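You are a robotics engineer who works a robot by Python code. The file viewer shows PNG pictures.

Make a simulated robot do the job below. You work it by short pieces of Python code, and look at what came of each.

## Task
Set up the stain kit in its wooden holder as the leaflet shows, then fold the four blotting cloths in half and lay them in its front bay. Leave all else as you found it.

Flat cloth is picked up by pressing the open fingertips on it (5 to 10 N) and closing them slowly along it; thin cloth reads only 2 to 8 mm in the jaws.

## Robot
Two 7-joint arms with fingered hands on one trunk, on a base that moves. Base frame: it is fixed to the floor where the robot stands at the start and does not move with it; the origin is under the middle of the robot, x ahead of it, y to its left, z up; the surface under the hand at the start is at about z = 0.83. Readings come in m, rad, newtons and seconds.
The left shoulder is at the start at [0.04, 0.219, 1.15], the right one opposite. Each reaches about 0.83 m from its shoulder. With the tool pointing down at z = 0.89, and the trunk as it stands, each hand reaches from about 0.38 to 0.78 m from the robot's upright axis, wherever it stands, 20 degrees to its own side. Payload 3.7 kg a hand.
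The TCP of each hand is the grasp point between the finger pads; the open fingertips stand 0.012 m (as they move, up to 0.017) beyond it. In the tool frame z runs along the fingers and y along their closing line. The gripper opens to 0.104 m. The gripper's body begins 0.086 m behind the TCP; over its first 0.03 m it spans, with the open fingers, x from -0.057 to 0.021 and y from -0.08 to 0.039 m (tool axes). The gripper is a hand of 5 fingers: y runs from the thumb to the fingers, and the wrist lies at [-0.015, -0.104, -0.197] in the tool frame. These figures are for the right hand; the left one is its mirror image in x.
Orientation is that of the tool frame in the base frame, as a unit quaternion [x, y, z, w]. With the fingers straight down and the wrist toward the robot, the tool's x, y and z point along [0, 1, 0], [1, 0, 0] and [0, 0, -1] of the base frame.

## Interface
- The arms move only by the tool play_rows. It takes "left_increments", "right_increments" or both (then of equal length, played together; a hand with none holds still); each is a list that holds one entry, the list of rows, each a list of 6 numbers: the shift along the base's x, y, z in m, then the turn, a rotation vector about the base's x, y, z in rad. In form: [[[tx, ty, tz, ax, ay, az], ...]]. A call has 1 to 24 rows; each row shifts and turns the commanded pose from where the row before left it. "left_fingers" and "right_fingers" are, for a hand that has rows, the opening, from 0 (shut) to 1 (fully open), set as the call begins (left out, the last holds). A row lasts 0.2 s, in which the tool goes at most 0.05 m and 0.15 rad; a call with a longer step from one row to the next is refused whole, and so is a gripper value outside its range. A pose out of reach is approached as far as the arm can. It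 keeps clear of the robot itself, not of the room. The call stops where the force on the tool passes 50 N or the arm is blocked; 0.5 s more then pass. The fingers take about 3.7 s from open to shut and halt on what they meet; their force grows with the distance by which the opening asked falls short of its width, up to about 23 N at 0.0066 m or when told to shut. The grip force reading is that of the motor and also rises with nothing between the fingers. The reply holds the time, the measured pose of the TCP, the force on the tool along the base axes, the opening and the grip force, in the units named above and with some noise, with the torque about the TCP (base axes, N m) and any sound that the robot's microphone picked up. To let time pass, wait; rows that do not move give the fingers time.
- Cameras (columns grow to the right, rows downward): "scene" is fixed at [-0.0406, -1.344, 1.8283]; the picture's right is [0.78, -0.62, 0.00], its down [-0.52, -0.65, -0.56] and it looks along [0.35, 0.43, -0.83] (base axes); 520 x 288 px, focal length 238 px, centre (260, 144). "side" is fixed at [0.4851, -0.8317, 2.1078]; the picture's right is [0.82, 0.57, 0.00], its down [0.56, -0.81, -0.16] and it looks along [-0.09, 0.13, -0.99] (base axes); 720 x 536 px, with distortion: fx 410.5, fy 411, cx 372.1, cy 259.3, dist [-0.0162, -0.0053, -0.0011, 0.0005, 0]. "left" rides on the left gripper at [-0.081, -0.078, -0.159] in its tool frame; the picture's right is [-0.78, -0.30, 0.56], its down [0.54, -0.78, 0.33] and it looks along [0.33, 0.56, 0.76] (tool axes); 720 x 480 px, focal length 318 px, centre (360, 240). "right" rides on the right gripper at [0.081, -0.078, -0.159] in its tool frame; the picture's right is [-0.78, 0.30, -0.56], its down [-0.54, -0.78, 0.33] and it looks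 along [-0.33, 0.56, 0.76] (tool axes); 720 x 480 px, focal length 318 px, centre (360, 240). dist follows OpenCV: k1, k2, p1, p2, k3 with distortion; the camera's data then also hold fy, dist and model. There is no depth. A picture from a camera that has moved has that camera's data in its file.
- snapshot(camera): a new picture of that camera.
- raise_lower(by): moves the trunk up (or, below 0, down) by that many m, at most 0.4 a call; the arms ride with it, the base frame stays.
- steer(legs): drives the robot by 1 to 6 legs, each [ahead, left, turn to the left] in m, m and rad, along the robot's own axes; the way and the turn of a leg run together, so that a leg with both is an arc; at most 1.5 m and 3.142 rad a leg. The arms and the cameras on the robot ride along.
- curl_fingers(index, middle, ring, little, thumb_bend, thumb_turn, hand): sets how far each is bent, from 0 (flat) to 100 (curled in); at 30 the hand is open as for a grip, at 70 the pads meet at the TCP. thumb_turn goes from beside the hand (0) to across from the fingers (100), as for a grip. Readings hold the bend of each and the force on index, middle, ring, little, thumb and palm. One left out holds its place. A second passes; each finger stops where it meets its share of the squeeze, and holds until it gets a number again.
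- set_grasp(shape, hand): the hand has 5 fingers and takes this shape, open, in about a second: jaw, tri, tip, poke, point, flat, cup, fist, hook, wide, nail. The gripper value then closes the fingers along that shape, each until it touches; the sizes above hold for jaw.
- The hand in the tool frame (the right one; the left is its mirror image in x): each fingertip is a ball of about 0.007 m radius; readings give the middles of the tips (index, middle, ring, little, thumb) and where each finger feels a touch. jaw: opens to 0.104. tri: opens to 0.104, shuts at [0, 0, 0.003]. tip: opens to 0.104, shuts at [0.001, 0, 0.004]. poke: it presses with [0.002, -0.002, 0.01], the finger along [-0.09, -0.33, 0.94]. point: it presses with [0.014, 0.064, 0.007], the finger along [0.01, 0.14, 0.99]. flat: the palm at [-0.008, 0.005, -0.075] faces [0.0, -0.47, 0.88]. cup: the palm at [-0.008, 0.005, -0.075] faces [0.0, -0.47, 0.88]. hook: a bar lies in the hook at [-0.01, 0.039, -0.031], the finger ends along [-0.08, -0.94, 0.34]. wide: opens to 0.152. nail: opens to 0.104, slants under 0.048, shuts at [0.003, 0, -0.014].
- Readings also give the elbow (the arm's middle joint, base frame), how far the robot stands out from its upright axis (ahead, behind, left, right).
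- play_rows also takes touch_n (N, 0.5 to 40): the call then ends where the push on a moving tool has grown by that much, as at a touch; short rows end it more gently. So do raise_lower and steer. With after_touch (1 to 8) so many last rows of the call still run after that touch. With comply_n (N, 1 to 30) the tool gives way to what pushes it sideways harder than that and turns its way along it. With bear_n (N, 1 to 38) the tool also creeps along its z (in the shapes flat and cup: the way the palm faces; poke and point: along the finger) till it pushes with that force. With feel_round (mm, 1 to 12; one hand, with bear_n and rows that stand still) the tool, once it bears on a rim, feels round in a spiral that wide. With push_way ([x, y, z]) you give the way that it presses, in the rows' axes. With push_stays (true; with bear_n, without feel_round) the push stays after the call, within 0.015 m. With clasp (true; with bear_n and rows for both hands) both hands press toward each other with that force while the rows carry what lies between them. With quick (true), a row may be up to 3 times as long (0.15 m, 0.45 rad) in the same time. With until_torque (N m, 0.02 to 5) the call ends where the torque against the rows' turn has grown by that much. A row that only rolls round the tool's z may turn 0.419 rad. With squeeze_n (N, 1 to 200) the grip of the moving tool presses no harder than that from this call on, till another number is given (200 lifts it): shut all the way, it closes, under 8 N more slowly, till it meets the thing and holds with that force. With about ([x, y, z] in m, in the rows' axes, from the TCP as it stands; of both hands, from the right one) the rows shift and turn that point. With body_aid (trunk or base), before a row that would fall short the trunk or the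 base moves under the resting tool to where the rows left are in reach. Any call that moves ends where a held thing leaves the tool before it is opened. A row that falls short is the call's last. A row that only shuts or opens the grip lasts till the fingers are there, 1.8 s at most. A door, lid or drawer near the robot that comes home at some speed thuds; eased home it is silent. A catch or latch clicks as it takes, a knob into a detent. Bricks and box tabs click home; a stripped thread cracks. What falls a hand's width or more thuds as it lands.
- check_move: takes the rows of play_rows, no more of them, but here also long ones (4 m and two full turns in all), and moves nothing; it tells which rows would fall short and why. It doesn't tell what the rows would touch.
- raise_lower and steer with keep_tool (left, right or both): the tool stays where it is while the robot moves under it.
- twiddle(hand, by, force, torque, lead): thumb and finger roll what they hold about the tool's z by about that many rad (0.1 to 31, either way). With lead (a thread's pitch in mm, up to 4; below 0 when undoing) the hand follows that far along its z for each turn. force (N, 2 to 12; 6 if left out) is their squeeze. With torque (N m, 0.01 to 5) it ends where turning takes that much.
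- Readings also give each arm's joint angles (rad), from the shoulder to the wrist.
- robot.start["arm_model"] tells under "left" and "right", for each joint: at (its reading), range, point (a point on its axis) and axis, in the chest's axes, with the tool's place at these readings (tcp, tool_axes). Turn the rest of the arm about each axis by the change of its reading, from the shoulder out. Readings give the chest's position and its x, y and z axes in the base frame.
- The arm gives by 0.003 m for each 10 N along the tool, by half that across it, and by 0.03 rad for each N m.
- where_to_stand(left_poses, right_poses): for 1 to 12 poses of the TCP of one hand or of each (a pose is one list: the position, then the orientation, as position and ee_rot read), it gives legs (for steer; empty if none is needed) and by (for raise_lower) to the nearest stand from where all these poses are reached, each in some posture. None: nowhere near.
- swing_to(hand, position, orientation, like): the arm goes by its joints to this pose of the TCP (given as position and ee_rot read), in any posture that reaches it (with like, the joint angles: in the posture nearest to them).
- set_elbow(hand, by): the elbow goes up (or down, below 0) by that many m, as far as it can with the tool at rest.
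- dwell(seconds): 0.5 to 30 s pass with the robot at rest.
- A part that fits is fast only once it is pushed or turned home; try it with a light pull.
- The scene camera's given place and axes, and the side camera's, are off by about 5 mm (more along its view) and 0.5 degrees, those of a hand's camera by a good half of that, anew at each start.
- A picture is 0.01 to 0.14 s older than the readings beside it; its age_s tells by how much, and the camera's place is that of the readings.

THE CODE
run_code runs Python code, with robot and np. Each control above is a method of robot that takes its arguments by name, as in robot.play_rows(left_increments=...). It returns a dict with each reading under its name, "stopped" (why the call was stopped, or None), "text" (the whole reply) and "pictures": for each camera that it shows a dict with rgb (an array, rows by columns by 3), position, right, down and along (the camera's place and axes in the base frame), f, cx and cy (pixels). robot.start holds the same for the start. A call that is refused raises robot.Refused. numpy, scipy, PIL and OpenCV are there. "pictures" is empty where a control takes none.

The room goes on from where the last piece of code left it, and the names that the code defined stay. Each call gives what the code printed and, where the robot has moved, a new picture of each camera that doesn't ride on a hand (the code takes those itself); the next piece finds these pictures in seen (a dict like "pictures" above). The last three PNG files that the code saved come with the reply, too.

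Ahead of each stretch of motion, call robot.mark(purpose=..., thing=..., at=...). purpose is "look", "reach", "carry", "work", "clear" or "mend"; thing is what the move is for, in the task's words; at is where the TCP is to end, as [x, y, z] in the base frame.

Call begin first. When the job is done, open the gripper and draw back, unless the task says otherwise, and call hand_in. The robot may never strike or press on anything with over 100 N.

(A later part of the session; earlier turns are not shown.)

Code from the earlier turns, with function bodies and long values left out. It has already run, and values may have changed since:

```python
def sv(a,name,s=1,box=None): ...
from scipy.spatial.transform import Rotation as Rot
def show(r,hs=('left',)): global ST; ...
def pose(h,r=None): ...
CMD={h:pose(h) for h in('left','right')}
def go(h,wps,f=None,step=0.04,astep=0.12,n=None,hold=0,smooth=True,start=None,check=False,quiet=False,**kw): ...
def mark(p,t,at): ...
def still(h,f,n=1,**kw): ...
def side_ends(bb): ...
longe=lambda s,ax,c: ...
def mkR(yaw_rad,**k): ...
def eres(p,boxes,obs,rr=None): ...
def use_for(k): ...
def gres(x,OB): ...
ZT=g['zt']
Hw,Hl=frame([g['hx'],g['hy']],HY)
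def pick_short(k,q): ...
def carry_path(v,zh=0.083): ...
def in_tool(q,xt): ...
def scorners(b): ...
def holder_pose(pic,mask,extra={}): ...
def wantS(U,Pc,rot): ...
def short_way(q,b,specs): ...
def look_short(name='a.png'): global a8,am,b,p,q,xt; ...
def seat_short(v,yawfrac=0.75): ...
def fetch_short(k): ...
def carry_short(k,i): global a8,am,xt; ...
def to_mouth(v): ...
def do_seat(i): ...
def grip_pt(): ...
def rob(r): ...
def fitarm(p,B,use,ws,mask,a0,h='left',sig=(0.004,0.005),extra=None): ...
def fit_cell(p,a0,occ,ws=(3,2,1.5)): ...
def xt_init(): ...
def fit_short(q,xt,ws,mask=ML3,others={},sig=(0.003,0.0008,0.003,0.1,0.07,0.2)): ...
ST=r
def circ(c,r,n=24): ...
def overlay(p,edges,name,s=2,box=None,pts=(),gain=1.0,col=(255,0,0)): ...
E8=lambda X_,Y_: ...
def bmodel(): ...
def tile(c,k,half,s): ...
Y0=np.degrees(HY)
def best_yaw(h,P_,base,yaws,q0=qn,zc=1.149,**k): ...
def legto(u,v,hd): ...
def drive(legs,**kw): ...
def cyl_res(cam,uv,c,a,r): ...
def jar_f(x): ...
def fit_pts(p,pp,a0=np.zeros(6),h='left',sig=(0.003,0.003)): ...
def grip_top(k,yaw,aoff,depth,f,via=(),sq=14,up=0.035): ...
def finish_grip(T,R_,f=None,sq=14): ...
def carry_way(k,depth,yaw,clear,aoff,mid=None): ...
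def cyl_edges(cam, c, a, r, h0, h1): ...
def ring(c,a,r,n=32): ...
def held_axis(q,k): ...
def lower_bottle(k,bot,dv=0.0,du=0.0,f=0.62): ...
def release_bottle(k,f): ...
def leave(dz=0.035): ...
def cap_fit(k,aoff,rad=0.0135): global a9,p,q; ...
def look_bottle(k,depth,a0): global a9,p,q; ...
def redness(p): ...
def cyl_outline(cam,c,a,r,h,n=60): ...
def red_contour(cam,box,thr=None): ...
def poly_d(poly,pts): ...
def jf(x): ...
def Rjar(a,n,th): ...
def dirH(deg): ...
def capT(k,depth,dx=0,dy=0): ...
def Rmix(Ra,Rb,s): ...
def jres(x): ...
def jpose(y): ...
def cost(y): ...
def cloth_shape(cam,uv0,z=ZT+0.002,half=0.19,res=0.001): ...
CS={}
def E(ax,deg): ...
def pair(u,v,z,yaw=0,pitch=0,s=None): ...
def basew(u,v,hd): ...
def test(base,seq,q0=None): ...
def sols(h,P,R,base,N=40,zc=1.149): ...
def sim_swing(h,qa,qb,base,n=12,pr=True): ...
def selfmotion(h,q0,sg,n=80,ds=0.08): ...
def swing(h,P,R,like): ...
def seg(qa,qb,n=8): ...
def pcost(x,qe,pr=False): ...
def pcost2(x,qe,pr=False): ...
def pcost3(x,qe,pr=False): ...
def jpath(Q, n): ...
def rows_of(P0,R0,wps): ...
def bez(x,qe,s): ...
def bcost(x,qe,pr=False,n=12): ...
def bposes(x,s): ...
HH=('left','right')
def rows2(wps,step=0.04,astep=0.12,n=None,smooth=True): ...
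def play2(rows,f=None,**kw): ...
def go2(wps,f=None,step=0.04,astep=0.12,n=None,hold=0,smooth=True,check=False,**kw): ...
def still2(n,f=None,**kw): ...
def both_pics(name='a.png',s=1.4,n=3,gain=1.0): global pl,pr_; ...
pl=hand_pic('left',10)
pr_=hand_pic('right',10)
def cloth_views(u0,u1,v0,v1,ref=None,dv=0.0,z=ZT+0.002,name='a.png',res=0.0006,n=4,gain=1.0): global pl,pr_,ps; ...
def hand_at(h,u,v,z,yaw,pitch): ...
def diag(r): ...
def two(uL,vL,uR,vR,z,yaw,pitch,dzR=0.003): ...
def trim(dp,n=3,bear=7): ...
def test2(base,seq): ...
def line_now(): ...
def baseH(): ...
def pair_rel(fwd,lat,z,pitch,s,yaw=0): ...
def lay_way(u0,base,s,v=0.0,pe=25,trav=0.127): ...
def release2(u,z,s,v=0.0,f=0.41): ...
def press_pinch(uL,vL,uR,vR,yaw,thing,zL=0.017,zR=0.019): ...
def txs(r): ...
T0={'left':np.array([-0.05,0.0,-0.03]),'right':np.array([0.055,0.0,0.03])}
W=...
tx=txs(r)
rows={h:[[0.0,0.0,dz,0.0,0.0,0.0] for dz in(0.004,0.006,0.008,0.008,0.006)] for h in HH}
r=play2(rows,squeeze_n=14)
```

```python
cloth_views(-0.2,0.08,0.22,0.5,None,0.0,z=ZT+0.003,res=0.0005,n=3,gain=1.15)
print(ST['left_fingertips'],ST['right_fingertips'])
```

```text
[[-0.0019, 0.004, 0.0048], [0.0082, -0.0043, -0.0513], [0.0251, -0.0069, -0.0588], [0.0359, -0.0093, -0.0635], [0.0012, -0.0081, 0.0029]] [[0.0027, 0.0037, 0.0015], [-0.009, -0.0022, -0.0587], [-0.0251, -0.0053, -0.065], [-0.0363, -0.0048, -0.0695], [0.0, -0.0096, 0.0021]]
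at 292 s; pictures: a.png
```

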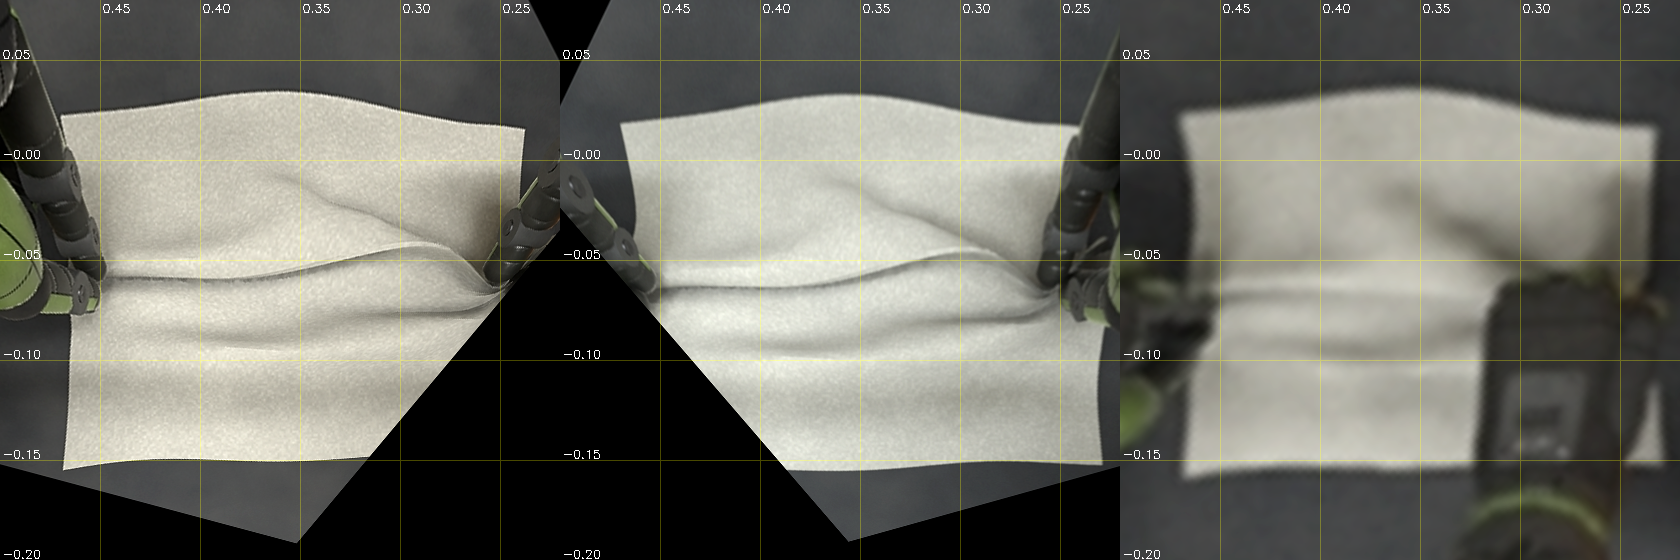

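```python
TH=np.array([0,-0.0275,0.0032])   # thumb tip in the tool frame at opening 0.38
def by_thumb(h,u,v,z,yaw,pitch):
    P_,R_=hand_at(h,u,v,z,yaw,pitch); return (P_-R_@TH,R_)
def diag1(r,h):
    P_,R_=pose(h,r); tp=np.array(r[h+'_fingertips'])
    print('  ',h,'index',(Hl(P_+R_@tp[0])-[0,0,ZT]).round(4),'thumb',(Hl(P_+R_@tp[4])-[0,0,ZT]).round(4),'tips y',tp[0,1],tp[4,1],'F',r[h+'_wrist_force'],'gf',r[h+'_grip_force'])
mark('mend','white blotting cloth',by_thumb('left',-0.14,0.442,0.008,0,15)[0])
W=[by_thumb('left',-0.082,0.443,0.024,0,15),by_thumb('left',-0.078,0.442,0.012,0,15)]
r=go('left',W,f=0.38,n=8); diag1(r,'left')
d=E('z',Y0)@[-0.062,0,0]
rw=[[0.0]*6]*2+[[float(v) for v in d*s]+[0.0]*3 for s in(0.1,0.2,0.22,0.22,0.16,0.1)]
r=robot.play_rows(left_increments=[rw],bear_n=3); show(r,HH); diag1(r,'left'); CMD['left']=pose('left')
cloth_views(-0.23,0.08,0.2,0.51,None,0.0,z=ZT+0.003,res=0.00056,n=2,gain=1.15); sv(np.vstack([pl['rgb'],pr_['rgb']]),'c.png',1.4)
```

```text
t 293.8 stopped: None base [-0.3508, -0.3947, -0.145] chest z 1.1483
left [ 0.2449 -0.1735  0.842 ] H [-0.0524  0.4415  0.842 ] rpy [ -4.9 -14.7  -8.9] F [0.2, 0.2, -0.4] T [-0.04, -0.01, -0.02] w 0.0392 gf 0.1 ff [0.0, 0.1, 0.0, 0.0, 0.0, 0.0] q [ 1.07  1.14 -1.41  1.82  0.51 -0.68  1.16]
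  | left joints allow a turn about the tool's z of: [0.349, -2.618]
   err [-0.0002 -0.0003  0.0001] [-0.0024  0.0049  0.0022]
   left index [-0.0247  0.4408  0.0258] thumb [-0.0785  0.4418  0.0115] tips y 0.0277 -0.028 F [0.2, 0.2, -0.4] gf 0.1
t 295.9 stopped: None base [-0.3507, -0.3947, -0.145] chest z 1.1484
left [ 0.1879 -0.1668  0.8352] H [-0.1098  0.4402  0.8352] rpy [ -4.8 -15.1  -9. ] F [3.8, 0.2, 5.9] T [-0.05, 0.02, -0.05] w 0.037 gf 0.0 ff [0.1, 0.0, 0.0, 0.0, 0.0, 0.1] q [ 0.95  1.27 -1.38  2.02  0.34 -0.71  1.31]
right [ 0.2022 -0.3485  0.8495] H [-0.0703  0.2623  0.8495] rpy [ 4.8  0.2 -6.6] F [0.1, 0.1, -0.5] T [0.03, -0.02, 0.01] w 0.0022 gf 14.1 ff [0.0, 0.1, 0.0, 0.0, 0.0, 0.0] q [ 1.25 -0.02 -1.48  1.31  0.63 -1.34  1.38]
  | left joints allow a turn about the tool's z of: [0.349, -2.269]
   left index [-0.0821  0.4394  0.0192] thumb [-0.1318  0.4403  0.008 ] tips y 0.0277 -0.0232 F [3.8, 0.2, 5.9] gf 0.0
at 296 s; pictures: scene, side, a.png, c.png
```

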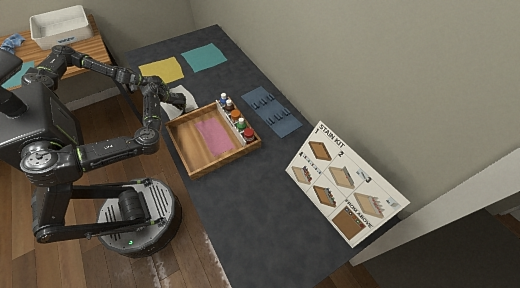

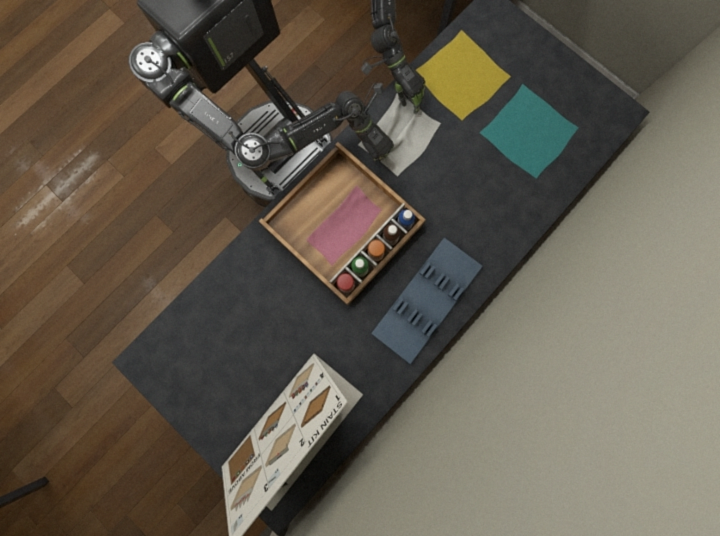

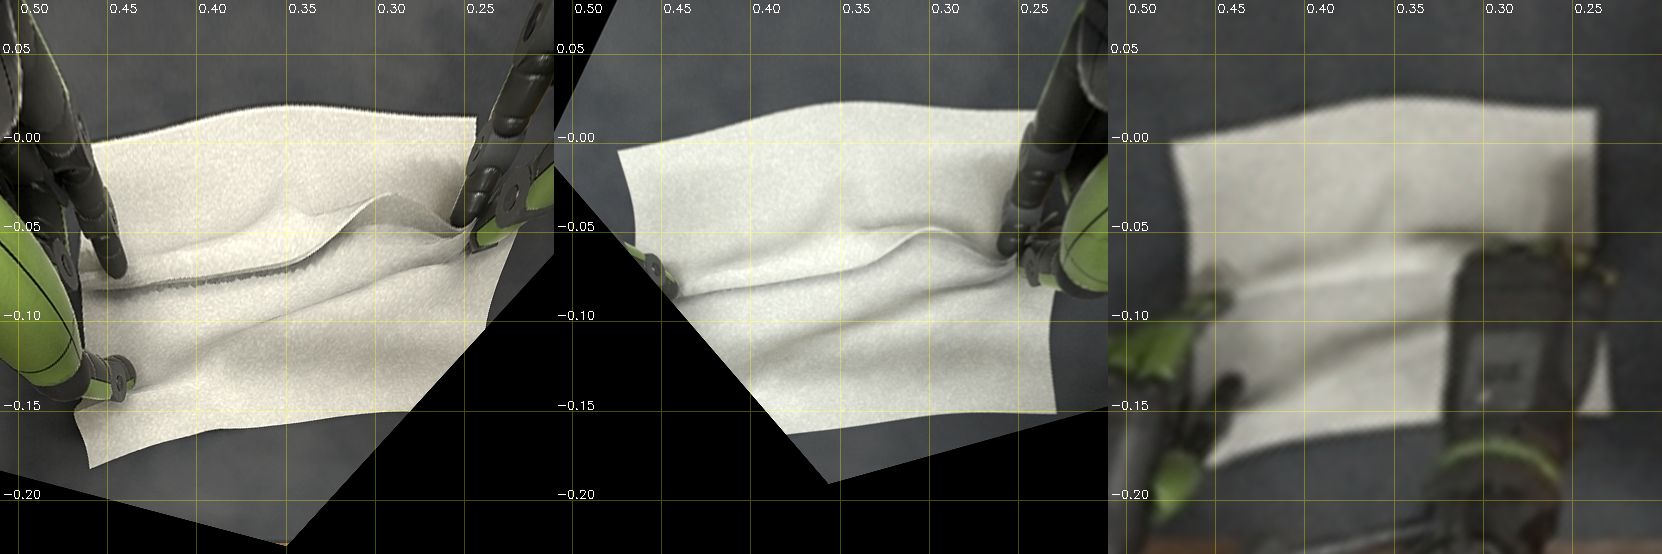

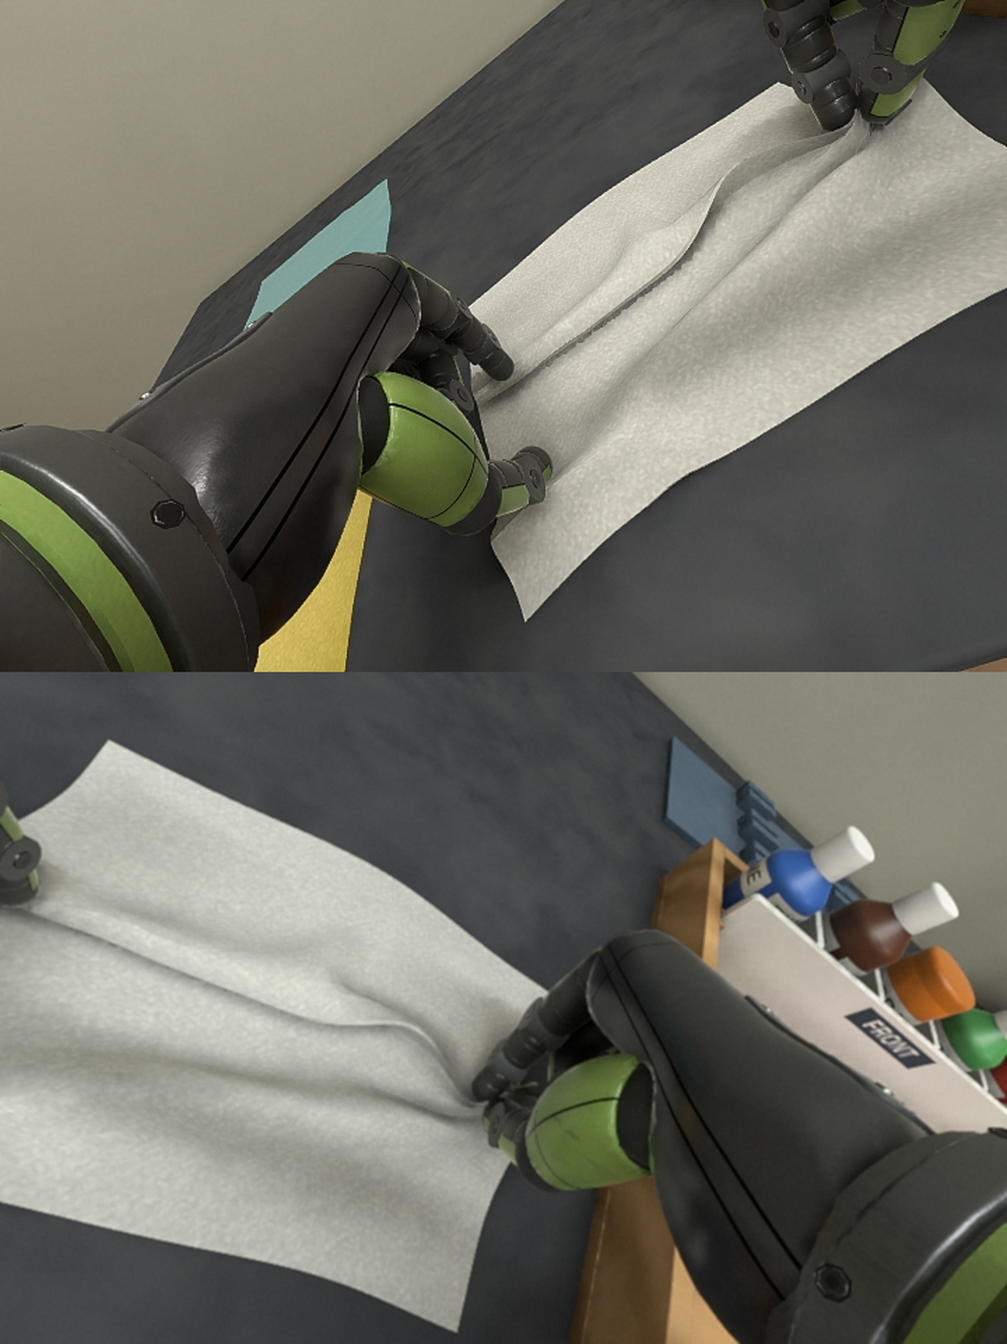

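```python
P_,R_=CMD['left']; tip=np.array(ST['left_fingertips'][4]); X=P_+R_@tip; ax=E('z',Y0)[:,1]; wp=[]
for a_,s in((5,0.006),(10,0.012),(15.3,0.018)):
    Rn=Rot.from_rotvec(ax*np.radians(a_)).as_matrix()@R_; wp.append((X+E('z',Y0)@[s,0,0]-Rn@tip,Rn))
rw=rows_of(P_,R_,wp)+[[0.0]*6]*10
r=robot.play_rows(left_increments=[rw],left_fingers=1.0,bear_n=8); show(r,HH); diag1(r,'left'); CMD['left']=pose('left')
cloth_views(-0.23,0.08,0.2,0.51,None,0.0,z=ZT+0.003,res=0.00056,n=1,gain=1.15); sv(np.vstack([pl['rgb'],pr_['rgb']]),'c.png',1.4)
```

```text
t 299.0 stopped: None base [-0.3507, -0.3947, -0.145] chest z 1.1483
left [ 0.2061 -0.1689  0.8269] H [-0.0915  0.4407  0.8269] rpy [-5.   0.3 -8.9] F [0.7, 1.9, 7.2] T [-0.03, -0.03, 0.01] w 0.091 gf 0.1 ff [0.2, 0.0, 0.0, 0.0, 0.0, 0.0] q [ 1.13  1.13 -1.42  1.81  0.89 -0.85  0.91]
right [ 0.202  -0.3483  0.8497] H [-0.0706  0.2624  0.8497] rpy [ 4.8  0.2 -6.6] F [0.1, 0.0, -0.1] T [0.02, 0.01, 0.01] w 0.0022 gf 13.8 ff [0.0, 0.1, 0.0, 0.0, 0.0, 0.0] q [ 1.25 -0.02 -1.48  1.31  0.63 -1.34  1.38]
  | left joints allow a turn about the tool's z of: [3.142, -2.618]
   left index [-0.034   0.4401  0.0048] thumb [-0.1517  0.4425  0.0067] tips y 0.0575 -0.0602 F [0.7, 1.9, 7.2] gf 0.1
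at 299 s; pictures: scene, side, a.png, c.png
```

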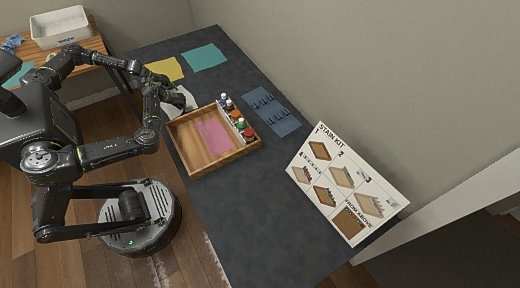

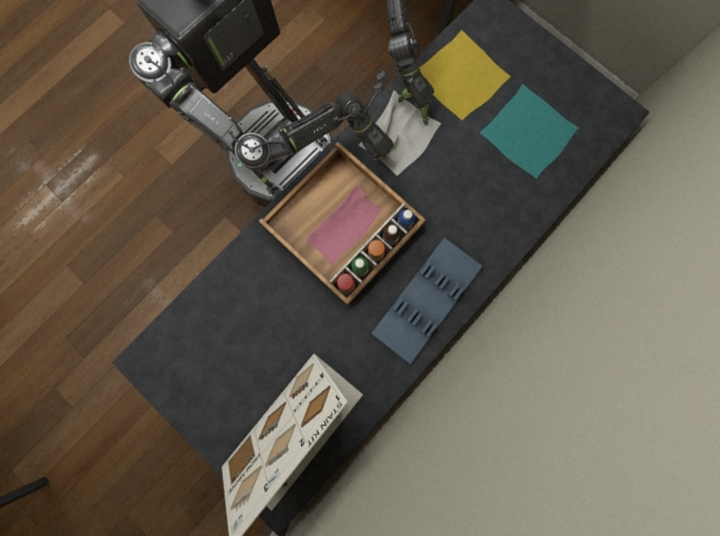

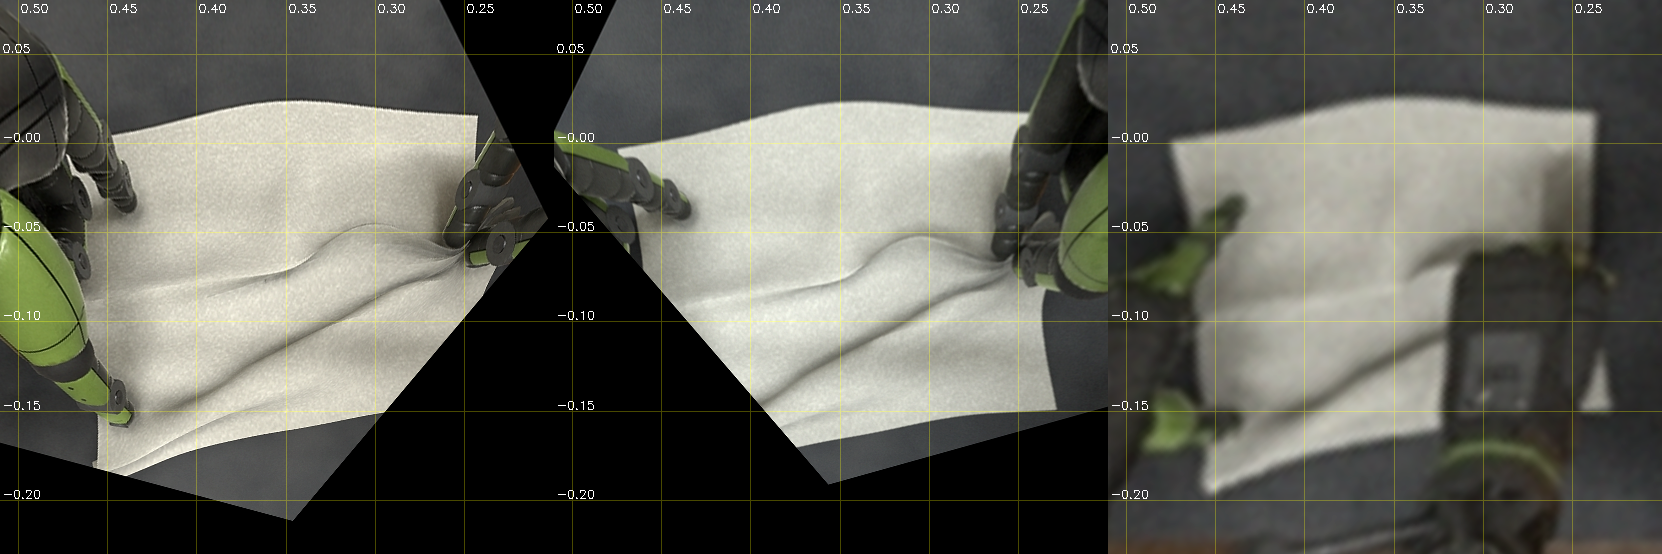

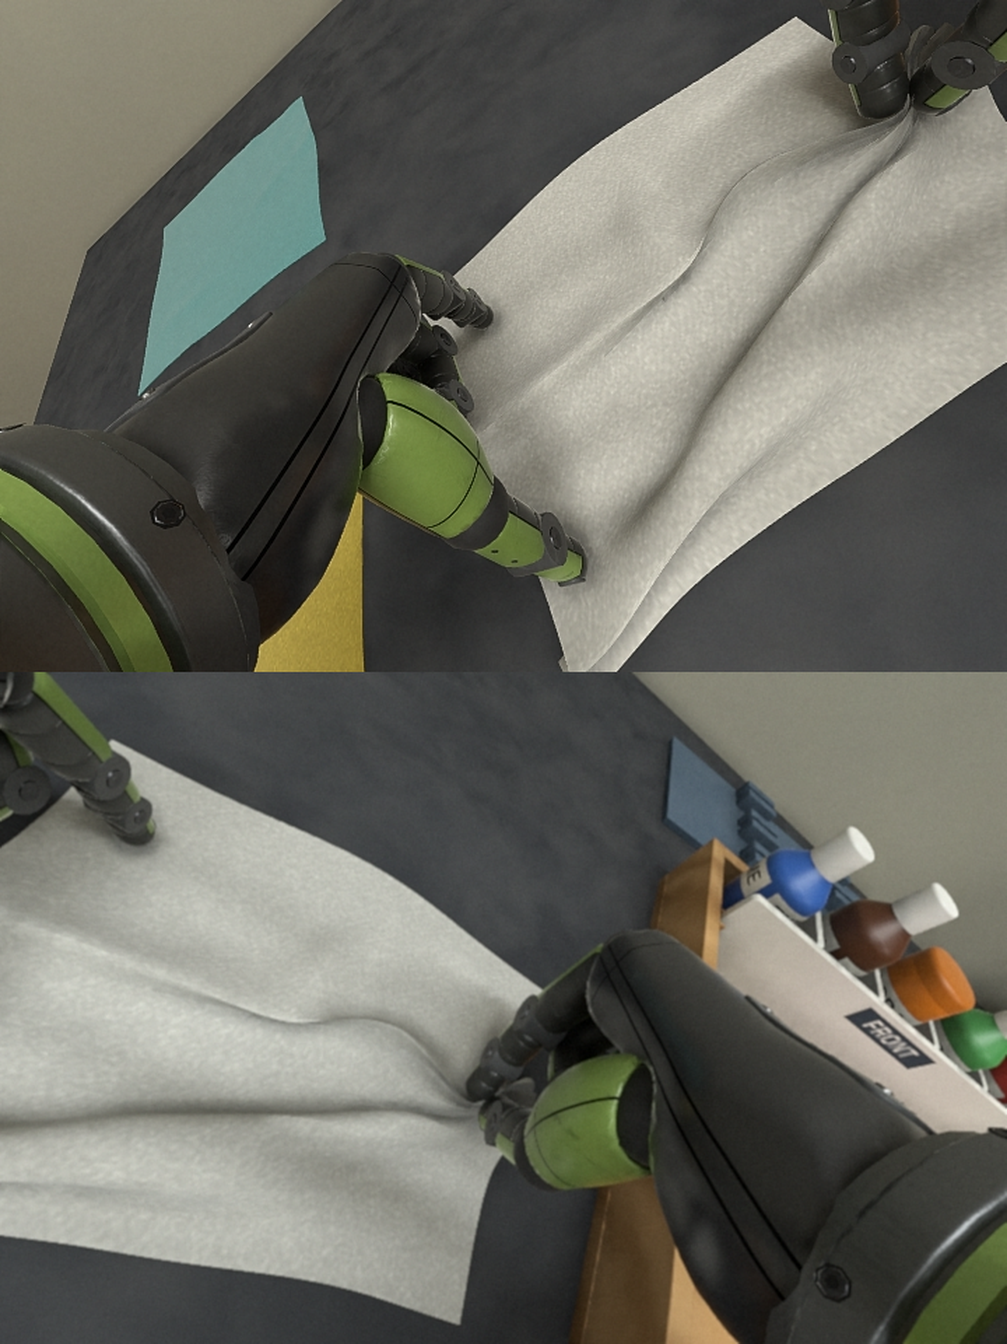

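```python
TH=np.array([0,-0.0305,0.0032])
r=robot.play_rows(left_increments=[[[0.0,0.0,0.007,0.0,0.0,0.0],[0.0,0.0,0.009,0.0,0.0,0.0]]]); show(r); CMD['left']=pose('left')
W=[by_thumb('left',-0.151,0.440,0.02,2,2.2),by_thumb('left',-0.151,0.439,0.011,2,2.2)]
r=go('left',W,f=0.44,n=10); diag1(r,'left')
d=E('z',Y0+2)@[0.029,0,0]
rw=[[0.0]*6]*2+[[float(v) for v in d*s]+[0.0]*3 for s in(0.15,0.25,0.25,0.2,0.15)]
r=robot.play_rows(left_increments=[rw],bear_n=3.5); show(r,HH); diag1(r,'left'); CMD['left']=pose('left')
cloth_views(-0.23,0.08,0.2,0.51,None,0.0,z=ZT+0.003,res=0.00056,n=1,gain=1.15); sv(np.vstack([pl['rgb'],pr_['rgb']]),'c.png',1.4)
```

```text
t 301.9 stopped: None base [-0.3508, -0.3947, -0.145] chest z 1.1483
left [ 0.2047 -0.168   0.8392] H [-0.093   0.4414  0.8392] rpy [-5.   0.  -8.9] F [0.0, 0.3, -0.4] T [-0.06, -0.02, -0.01] w 0.0918 gf 0.0 ff [0.0, 0.0, 0.0, 0.0, 0.1, 0.0] q [ 1.15  1.15 -1.41  1.84  0.91 -0.87  0.9 ]
  | left joints allow a turn about the tool's z of: [3.142, -2.618]
t 304.3 stopped: None base [-0.3508, -0.3947, -0.145] chest z 1.1483
left [ 0.178  -0.1663  0.8351] H [-0.1197  0.4393  0.8351] rpy [-5.  -1.5 -7.2] F [-0.1, 0.0, -0.1] T [0.0, -0.01, 0.01] w 0.0462 gf 0.1 ff [0.0, 0.0, 0.0, 0.0, 0.0, 0.0] q [ 1.09  1.22 -1.4   1.96  0.78 -0.88  1.04]
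  | left joints allow a turn about the tool's z of: [3.491, -2.269]
   err [ 0.0009 -0.0006  0.    ] [ 0.0004  0.0116 -0.0041]
   left index [-0.0891  0.4389  0.0117] thumb [-0.1505  0.4392  0.0112] tips y 0.0305 -0.0309 F [-0.1, 0.0, -0.1] gf 0.1
t 306.2 stopped: None base [-0.3508, -0.3947, -0.145] chest z 1.1483
left [ 0.207  -0.1702  0.8313] H [-0.0904  0.4395  0.8313] rpy [-4.9 -1.8 -7.3] F [0.2, 0.3, 1.8] T [-0.06, 0.06, -0.03] w 0.0444 gf 0.0 ff [0.0, 0.1, 0.0, 0.0, 0.0, 0.0] q [ 1.1   1.14 -1.4   1.85  0.82 -0.86  0.98]
right [ 0.202  -0.3483  0.8496] H [-0.0706  0.2624  0.8496] rpy [ 4.8  0.2 -6.6] F [0.0, 0.1, -0.1] T [0.0, -0.01, -0.01] w 0.0022 gf 14.1 ff [0.1, 0.0, 0.1, 0.1, 0.1, 0.0] q [ 1.25 -0.02 -1.48  1.31  0.63 -1.34  1.38]
  | left joints allow a turn about the tool's z of: [3.142, -2.443]
   left index [-0.0613  0.4402  0.0086] thumb [-0.1212  0.4394  0.0073] tips y 0.029 -0.0309 F [0.2, 0.3, 1.8] gf 0.0
at 306 s; pictures: scene, side, a.png, c.png
```

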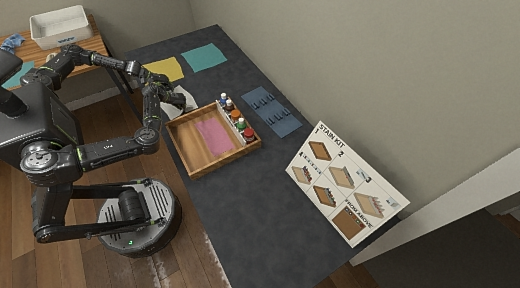

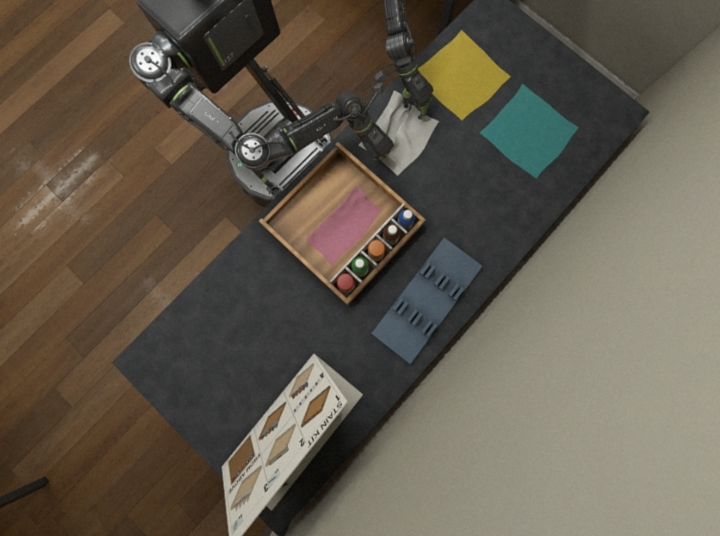

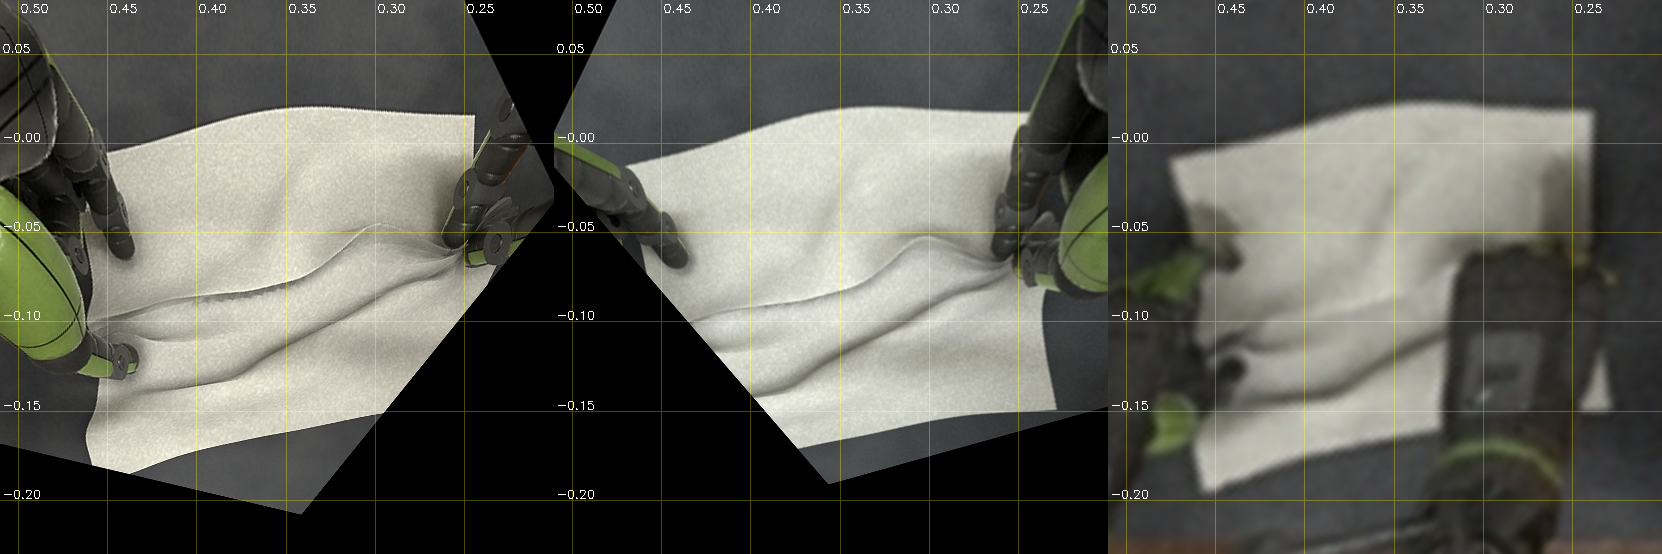

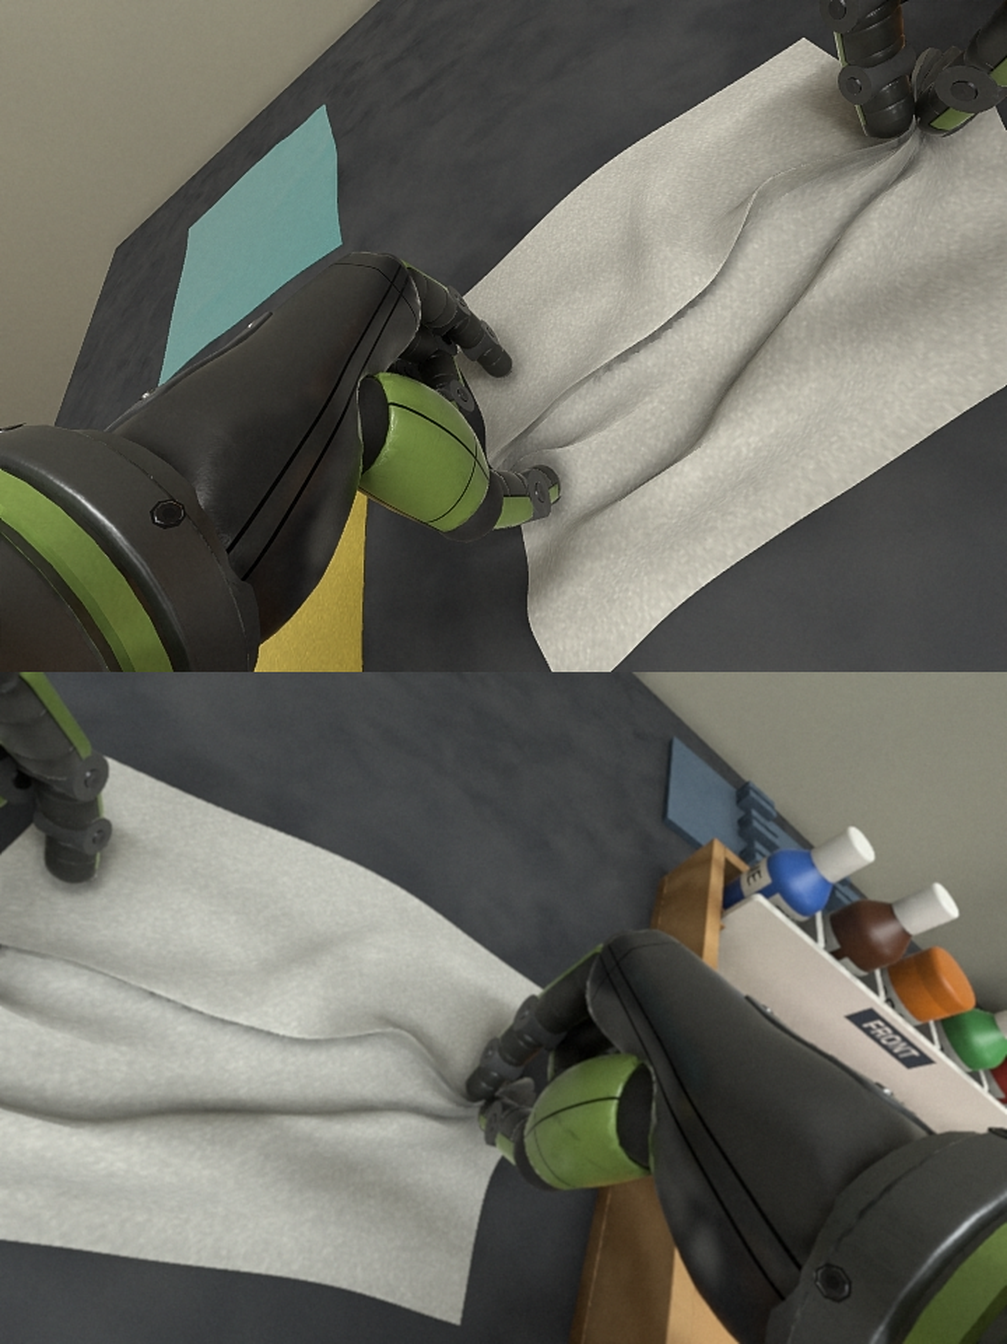

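```python
mark('work','white blotting cloth',CMD['left'][0])
ax=E('z',Y0)[:,1]; d=E('z',Y0)@[-0.008,0,0]
rw=[[float(v) for v in np.r_[d/4,ax*np.radians(0.35)]]]*4+[[0.0]*6]*6
r=robot.play_rows(left_increments=[rw],left_fingers=0.0,bear_n=4,squeeze_n=200); show(r,HH); diag1(r,'left'); CMD['left']=pose('left')
if r['stopped']: r=still('left',0.0,n=3,bear_n=4); diag1(r,'left'); CMD['left']=pose('left')
cloth_views(-0.23,0.08,0.2,0.51,None,0.0,z=ZT+0.003,res=0.00056,n=1,gain=1.15); sv(np.vstack([pl['rgb'],pr_['rgb']]),'c.png',1.4)
```

```text
t 308.7 stopped: None base [-0.3508, -0.3947, -0.145] chest z 1.1484
left [ 0.1979 -0.169   0.8301] H [-0.0996  0.4394  0.8301] rpy [-4.9 -0.3 -7.3] F [-1.3, 0.5, 6.0] T [0.01, 0.13, 0.0] w 0.0 gf 23.3 ff [0.1, 0.0, 0.0, 0.0, 0.0, 0.0] q [ 1.1   1.15 -1.4   1.86  0.84 -0.88  0.97]
right [ 0.2019 -0.3485  0.8499] H [-0.0706  0.2622  0.8499] rpy [ 4.8  0.2 -6.6] F [0.1, 0.0, 0.1] T [0.01, 0.02, 0.0] w 0.0022 gf 13.7 ff [0.0, 0.1, 0.0, 0.0, 0.0, 0.0] q [ 1.25 -0.02 -1.48  1.3   0.63 -1.34  1.38]
  | left joints allow a turn about the tool's z of: [3.142, -2.443]
   left index [-0.0996  0.4375  0.0079] thumb [-0.1156  0.4391  0.0074] tips y 0.0 -0.016 F [-1.3, 0.5, 6.0] gf 23.3
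at 309 s; pictures: scene, side, a.png, c.png
```

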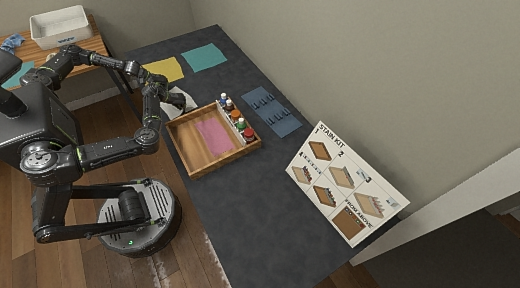

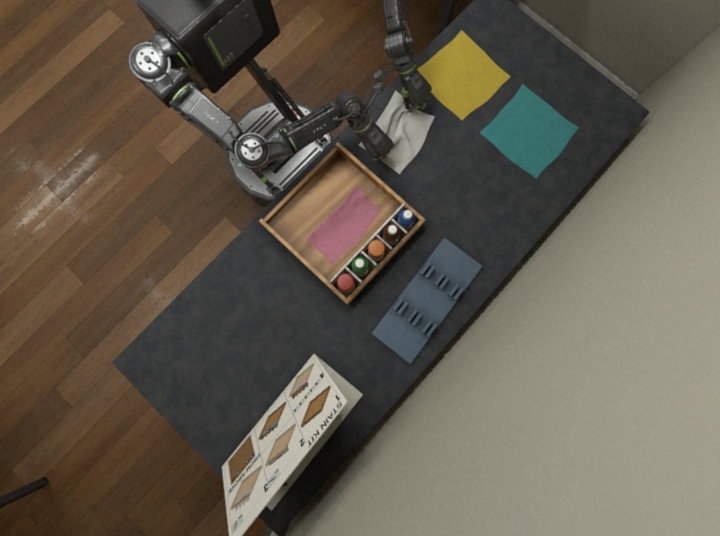

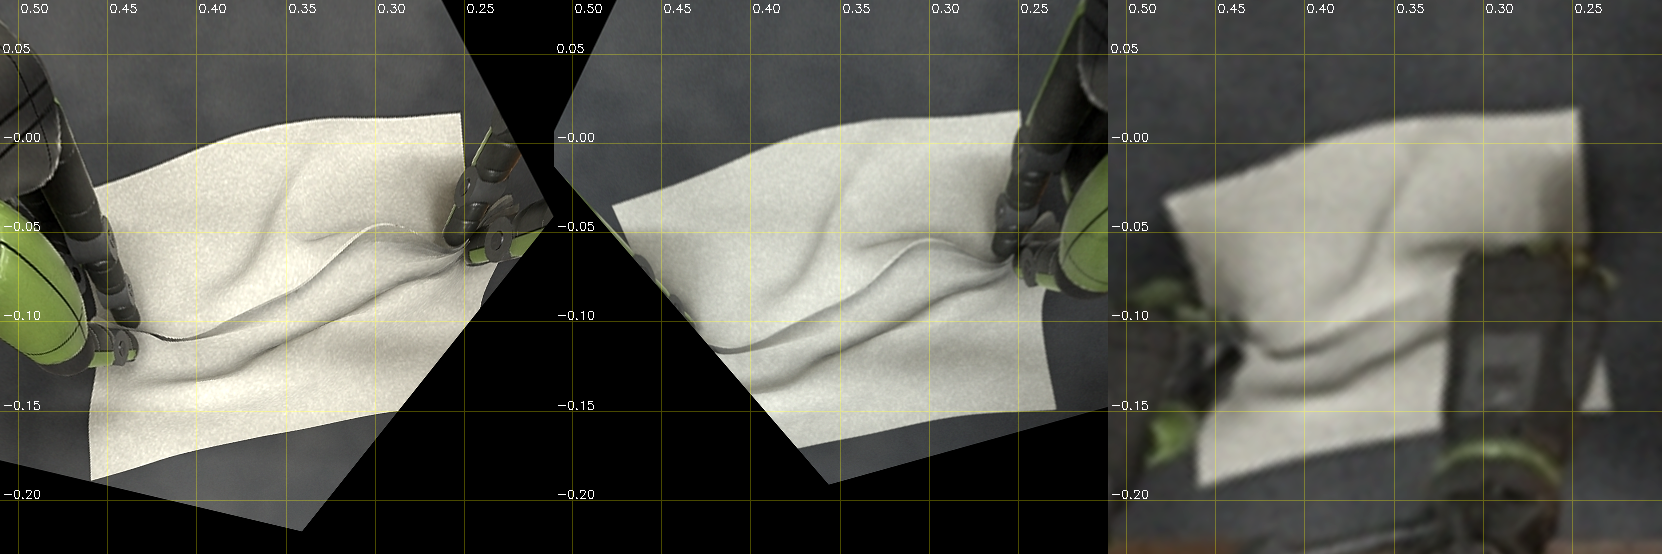

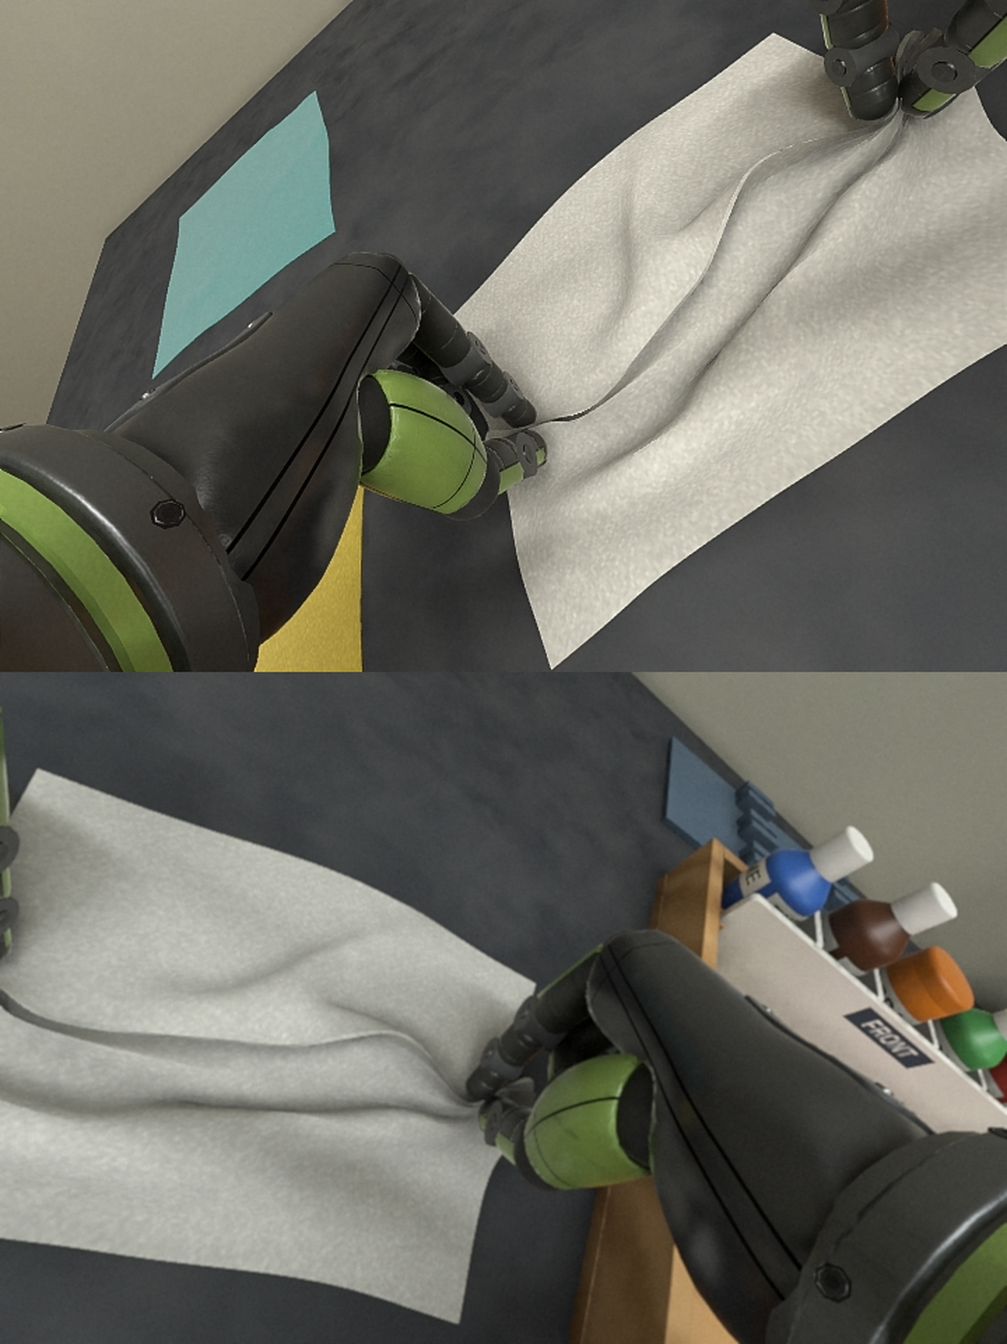

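```python
r=play2({'left':[[0.0,0.0,dz,0.0,0.0,0.0] for dz in(0.004,0.006,0.008,0.008)],'right':[[0.0,0.0,dz,0.0,0.0,0.0] for dz in(0.0,0.0,0.001,0.003)]},squeeze_n=16); diag(r)
for h in HH: CMD[h]=pose(h)
if not r['stopped']:
    SP=0.093
    W=[pair(-0.08,0.35,0.10,-4,2,0.091),pair(-0.06,0.345,0.2,0,6,SP)]
    r=go2(W,step=0.022); diag(r)
both_pics(n=1)
```

```text
t 309.9 stopped: None base [-0.3508, -0.3947, -0.145] chest z 1.1482
left [ 0.1981 -0.1686  0.8541] H [-0.0995  0.4398  0.8541] rpy [-4.9 -0.3 -7.3] F [0.1, 0.4, -0.1] T [-0.08, 0.02, -0.04] w 0.0 gf 15.8 ff [0.0, 0.0, 0.0, 0.0, 0.0, 0.0] q [ 1.14  1.17 -1.37  1.89  0.89 -0.93  0.94]
right [ 0.2026 -0.3487  0.8535] H [-0.0699  0.2621  0.8535] rpy [ 4.8  0.2 -6.6] F [0.1, -0.1, -0.2] T [0.05, 0.0, 0.02] w 0.0004 gf 15.9 ff [0.0, 0.1, 0.0, 0.0, 0.0, 0.0] q [ 1.25 -0.02 -1.47  1.31  0.63 -1.35  1.38]
  | left joints allow a turn about the tool's z of: [3.316, -2.443] | right joints allow a turn about the tool's z of: [0.873, -1.92]
   left z 0.0344 Fy,Fz [0.  0.1] mean [0.  0.1] Tx 0.02 index [0.0014 0.0026] thumb [-0.0133  0.0028] w 0.0 gf 15.8 ff [0. 0.]
   right z 0.0338 Fy,Fz [0.1 0.2] mean [0.1 0.2] Tx -0.0 index [0.0038 0.0028] thumb [-0.0052  0.0012] w 0.0004 gf 15.9 ff [0. 0.]
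t 312.1 stopped: None base [-0.3508, -0.3947, -0.145] chest z 1.1484
left [ 0.2374 -0.1762  1.0204] H [-0.0595  0.4378  1.0204] rpy [-5.2 -6.2 -8.7] F [0.0, -0.1, -0.4] T [-0.05, -0.01, -0.01] w 0.0 gf 16.3 ff [0.0, 0.0, 0.0, 0.0, 0.0, 0.1] q [ 1.44  1.13 -1.22  1.84  1.15 -1.18  0.75]
right [ 0.2111 -0.36    1.0196] H [-0.0599  0.2521  1.0196] rpy [ 4.8 -5.9 -7.1] F [0.1, 0.0, 0.0] T [0.06, 0.01, 0.02] w 0.0004 gf 16.0 ff [0.0, 0.0, 0.0, 0.1, 0.0, 0.0] q [ 1.5   0.   -1.3   1.43  0.74 -1.57  1.31]
  | left joints allow a turn about the tool's z of: [2.269, -2.967] | right joints allow a turn about the tool's z of: [1.047, -2.094]
   left z 0.2007 Fy,Fz [-0.   0.5] mean [-0.   0.5] Tx -0.01 index [0.0014 0.0026] thumb [-0.0133  0.0028] w 0.0 gf 16.3 ff [0. 0.]
   right z 0.1999 Fy,Fz [0. 0.] mean [0. 0.] Tx 0.01 index [0.0038 0.0028] thumb [-0.0052  0.0012] w 0.0004 gf 16.0 ff [0. 0.]
at 312 s; pictures: scene, side, a.png
```

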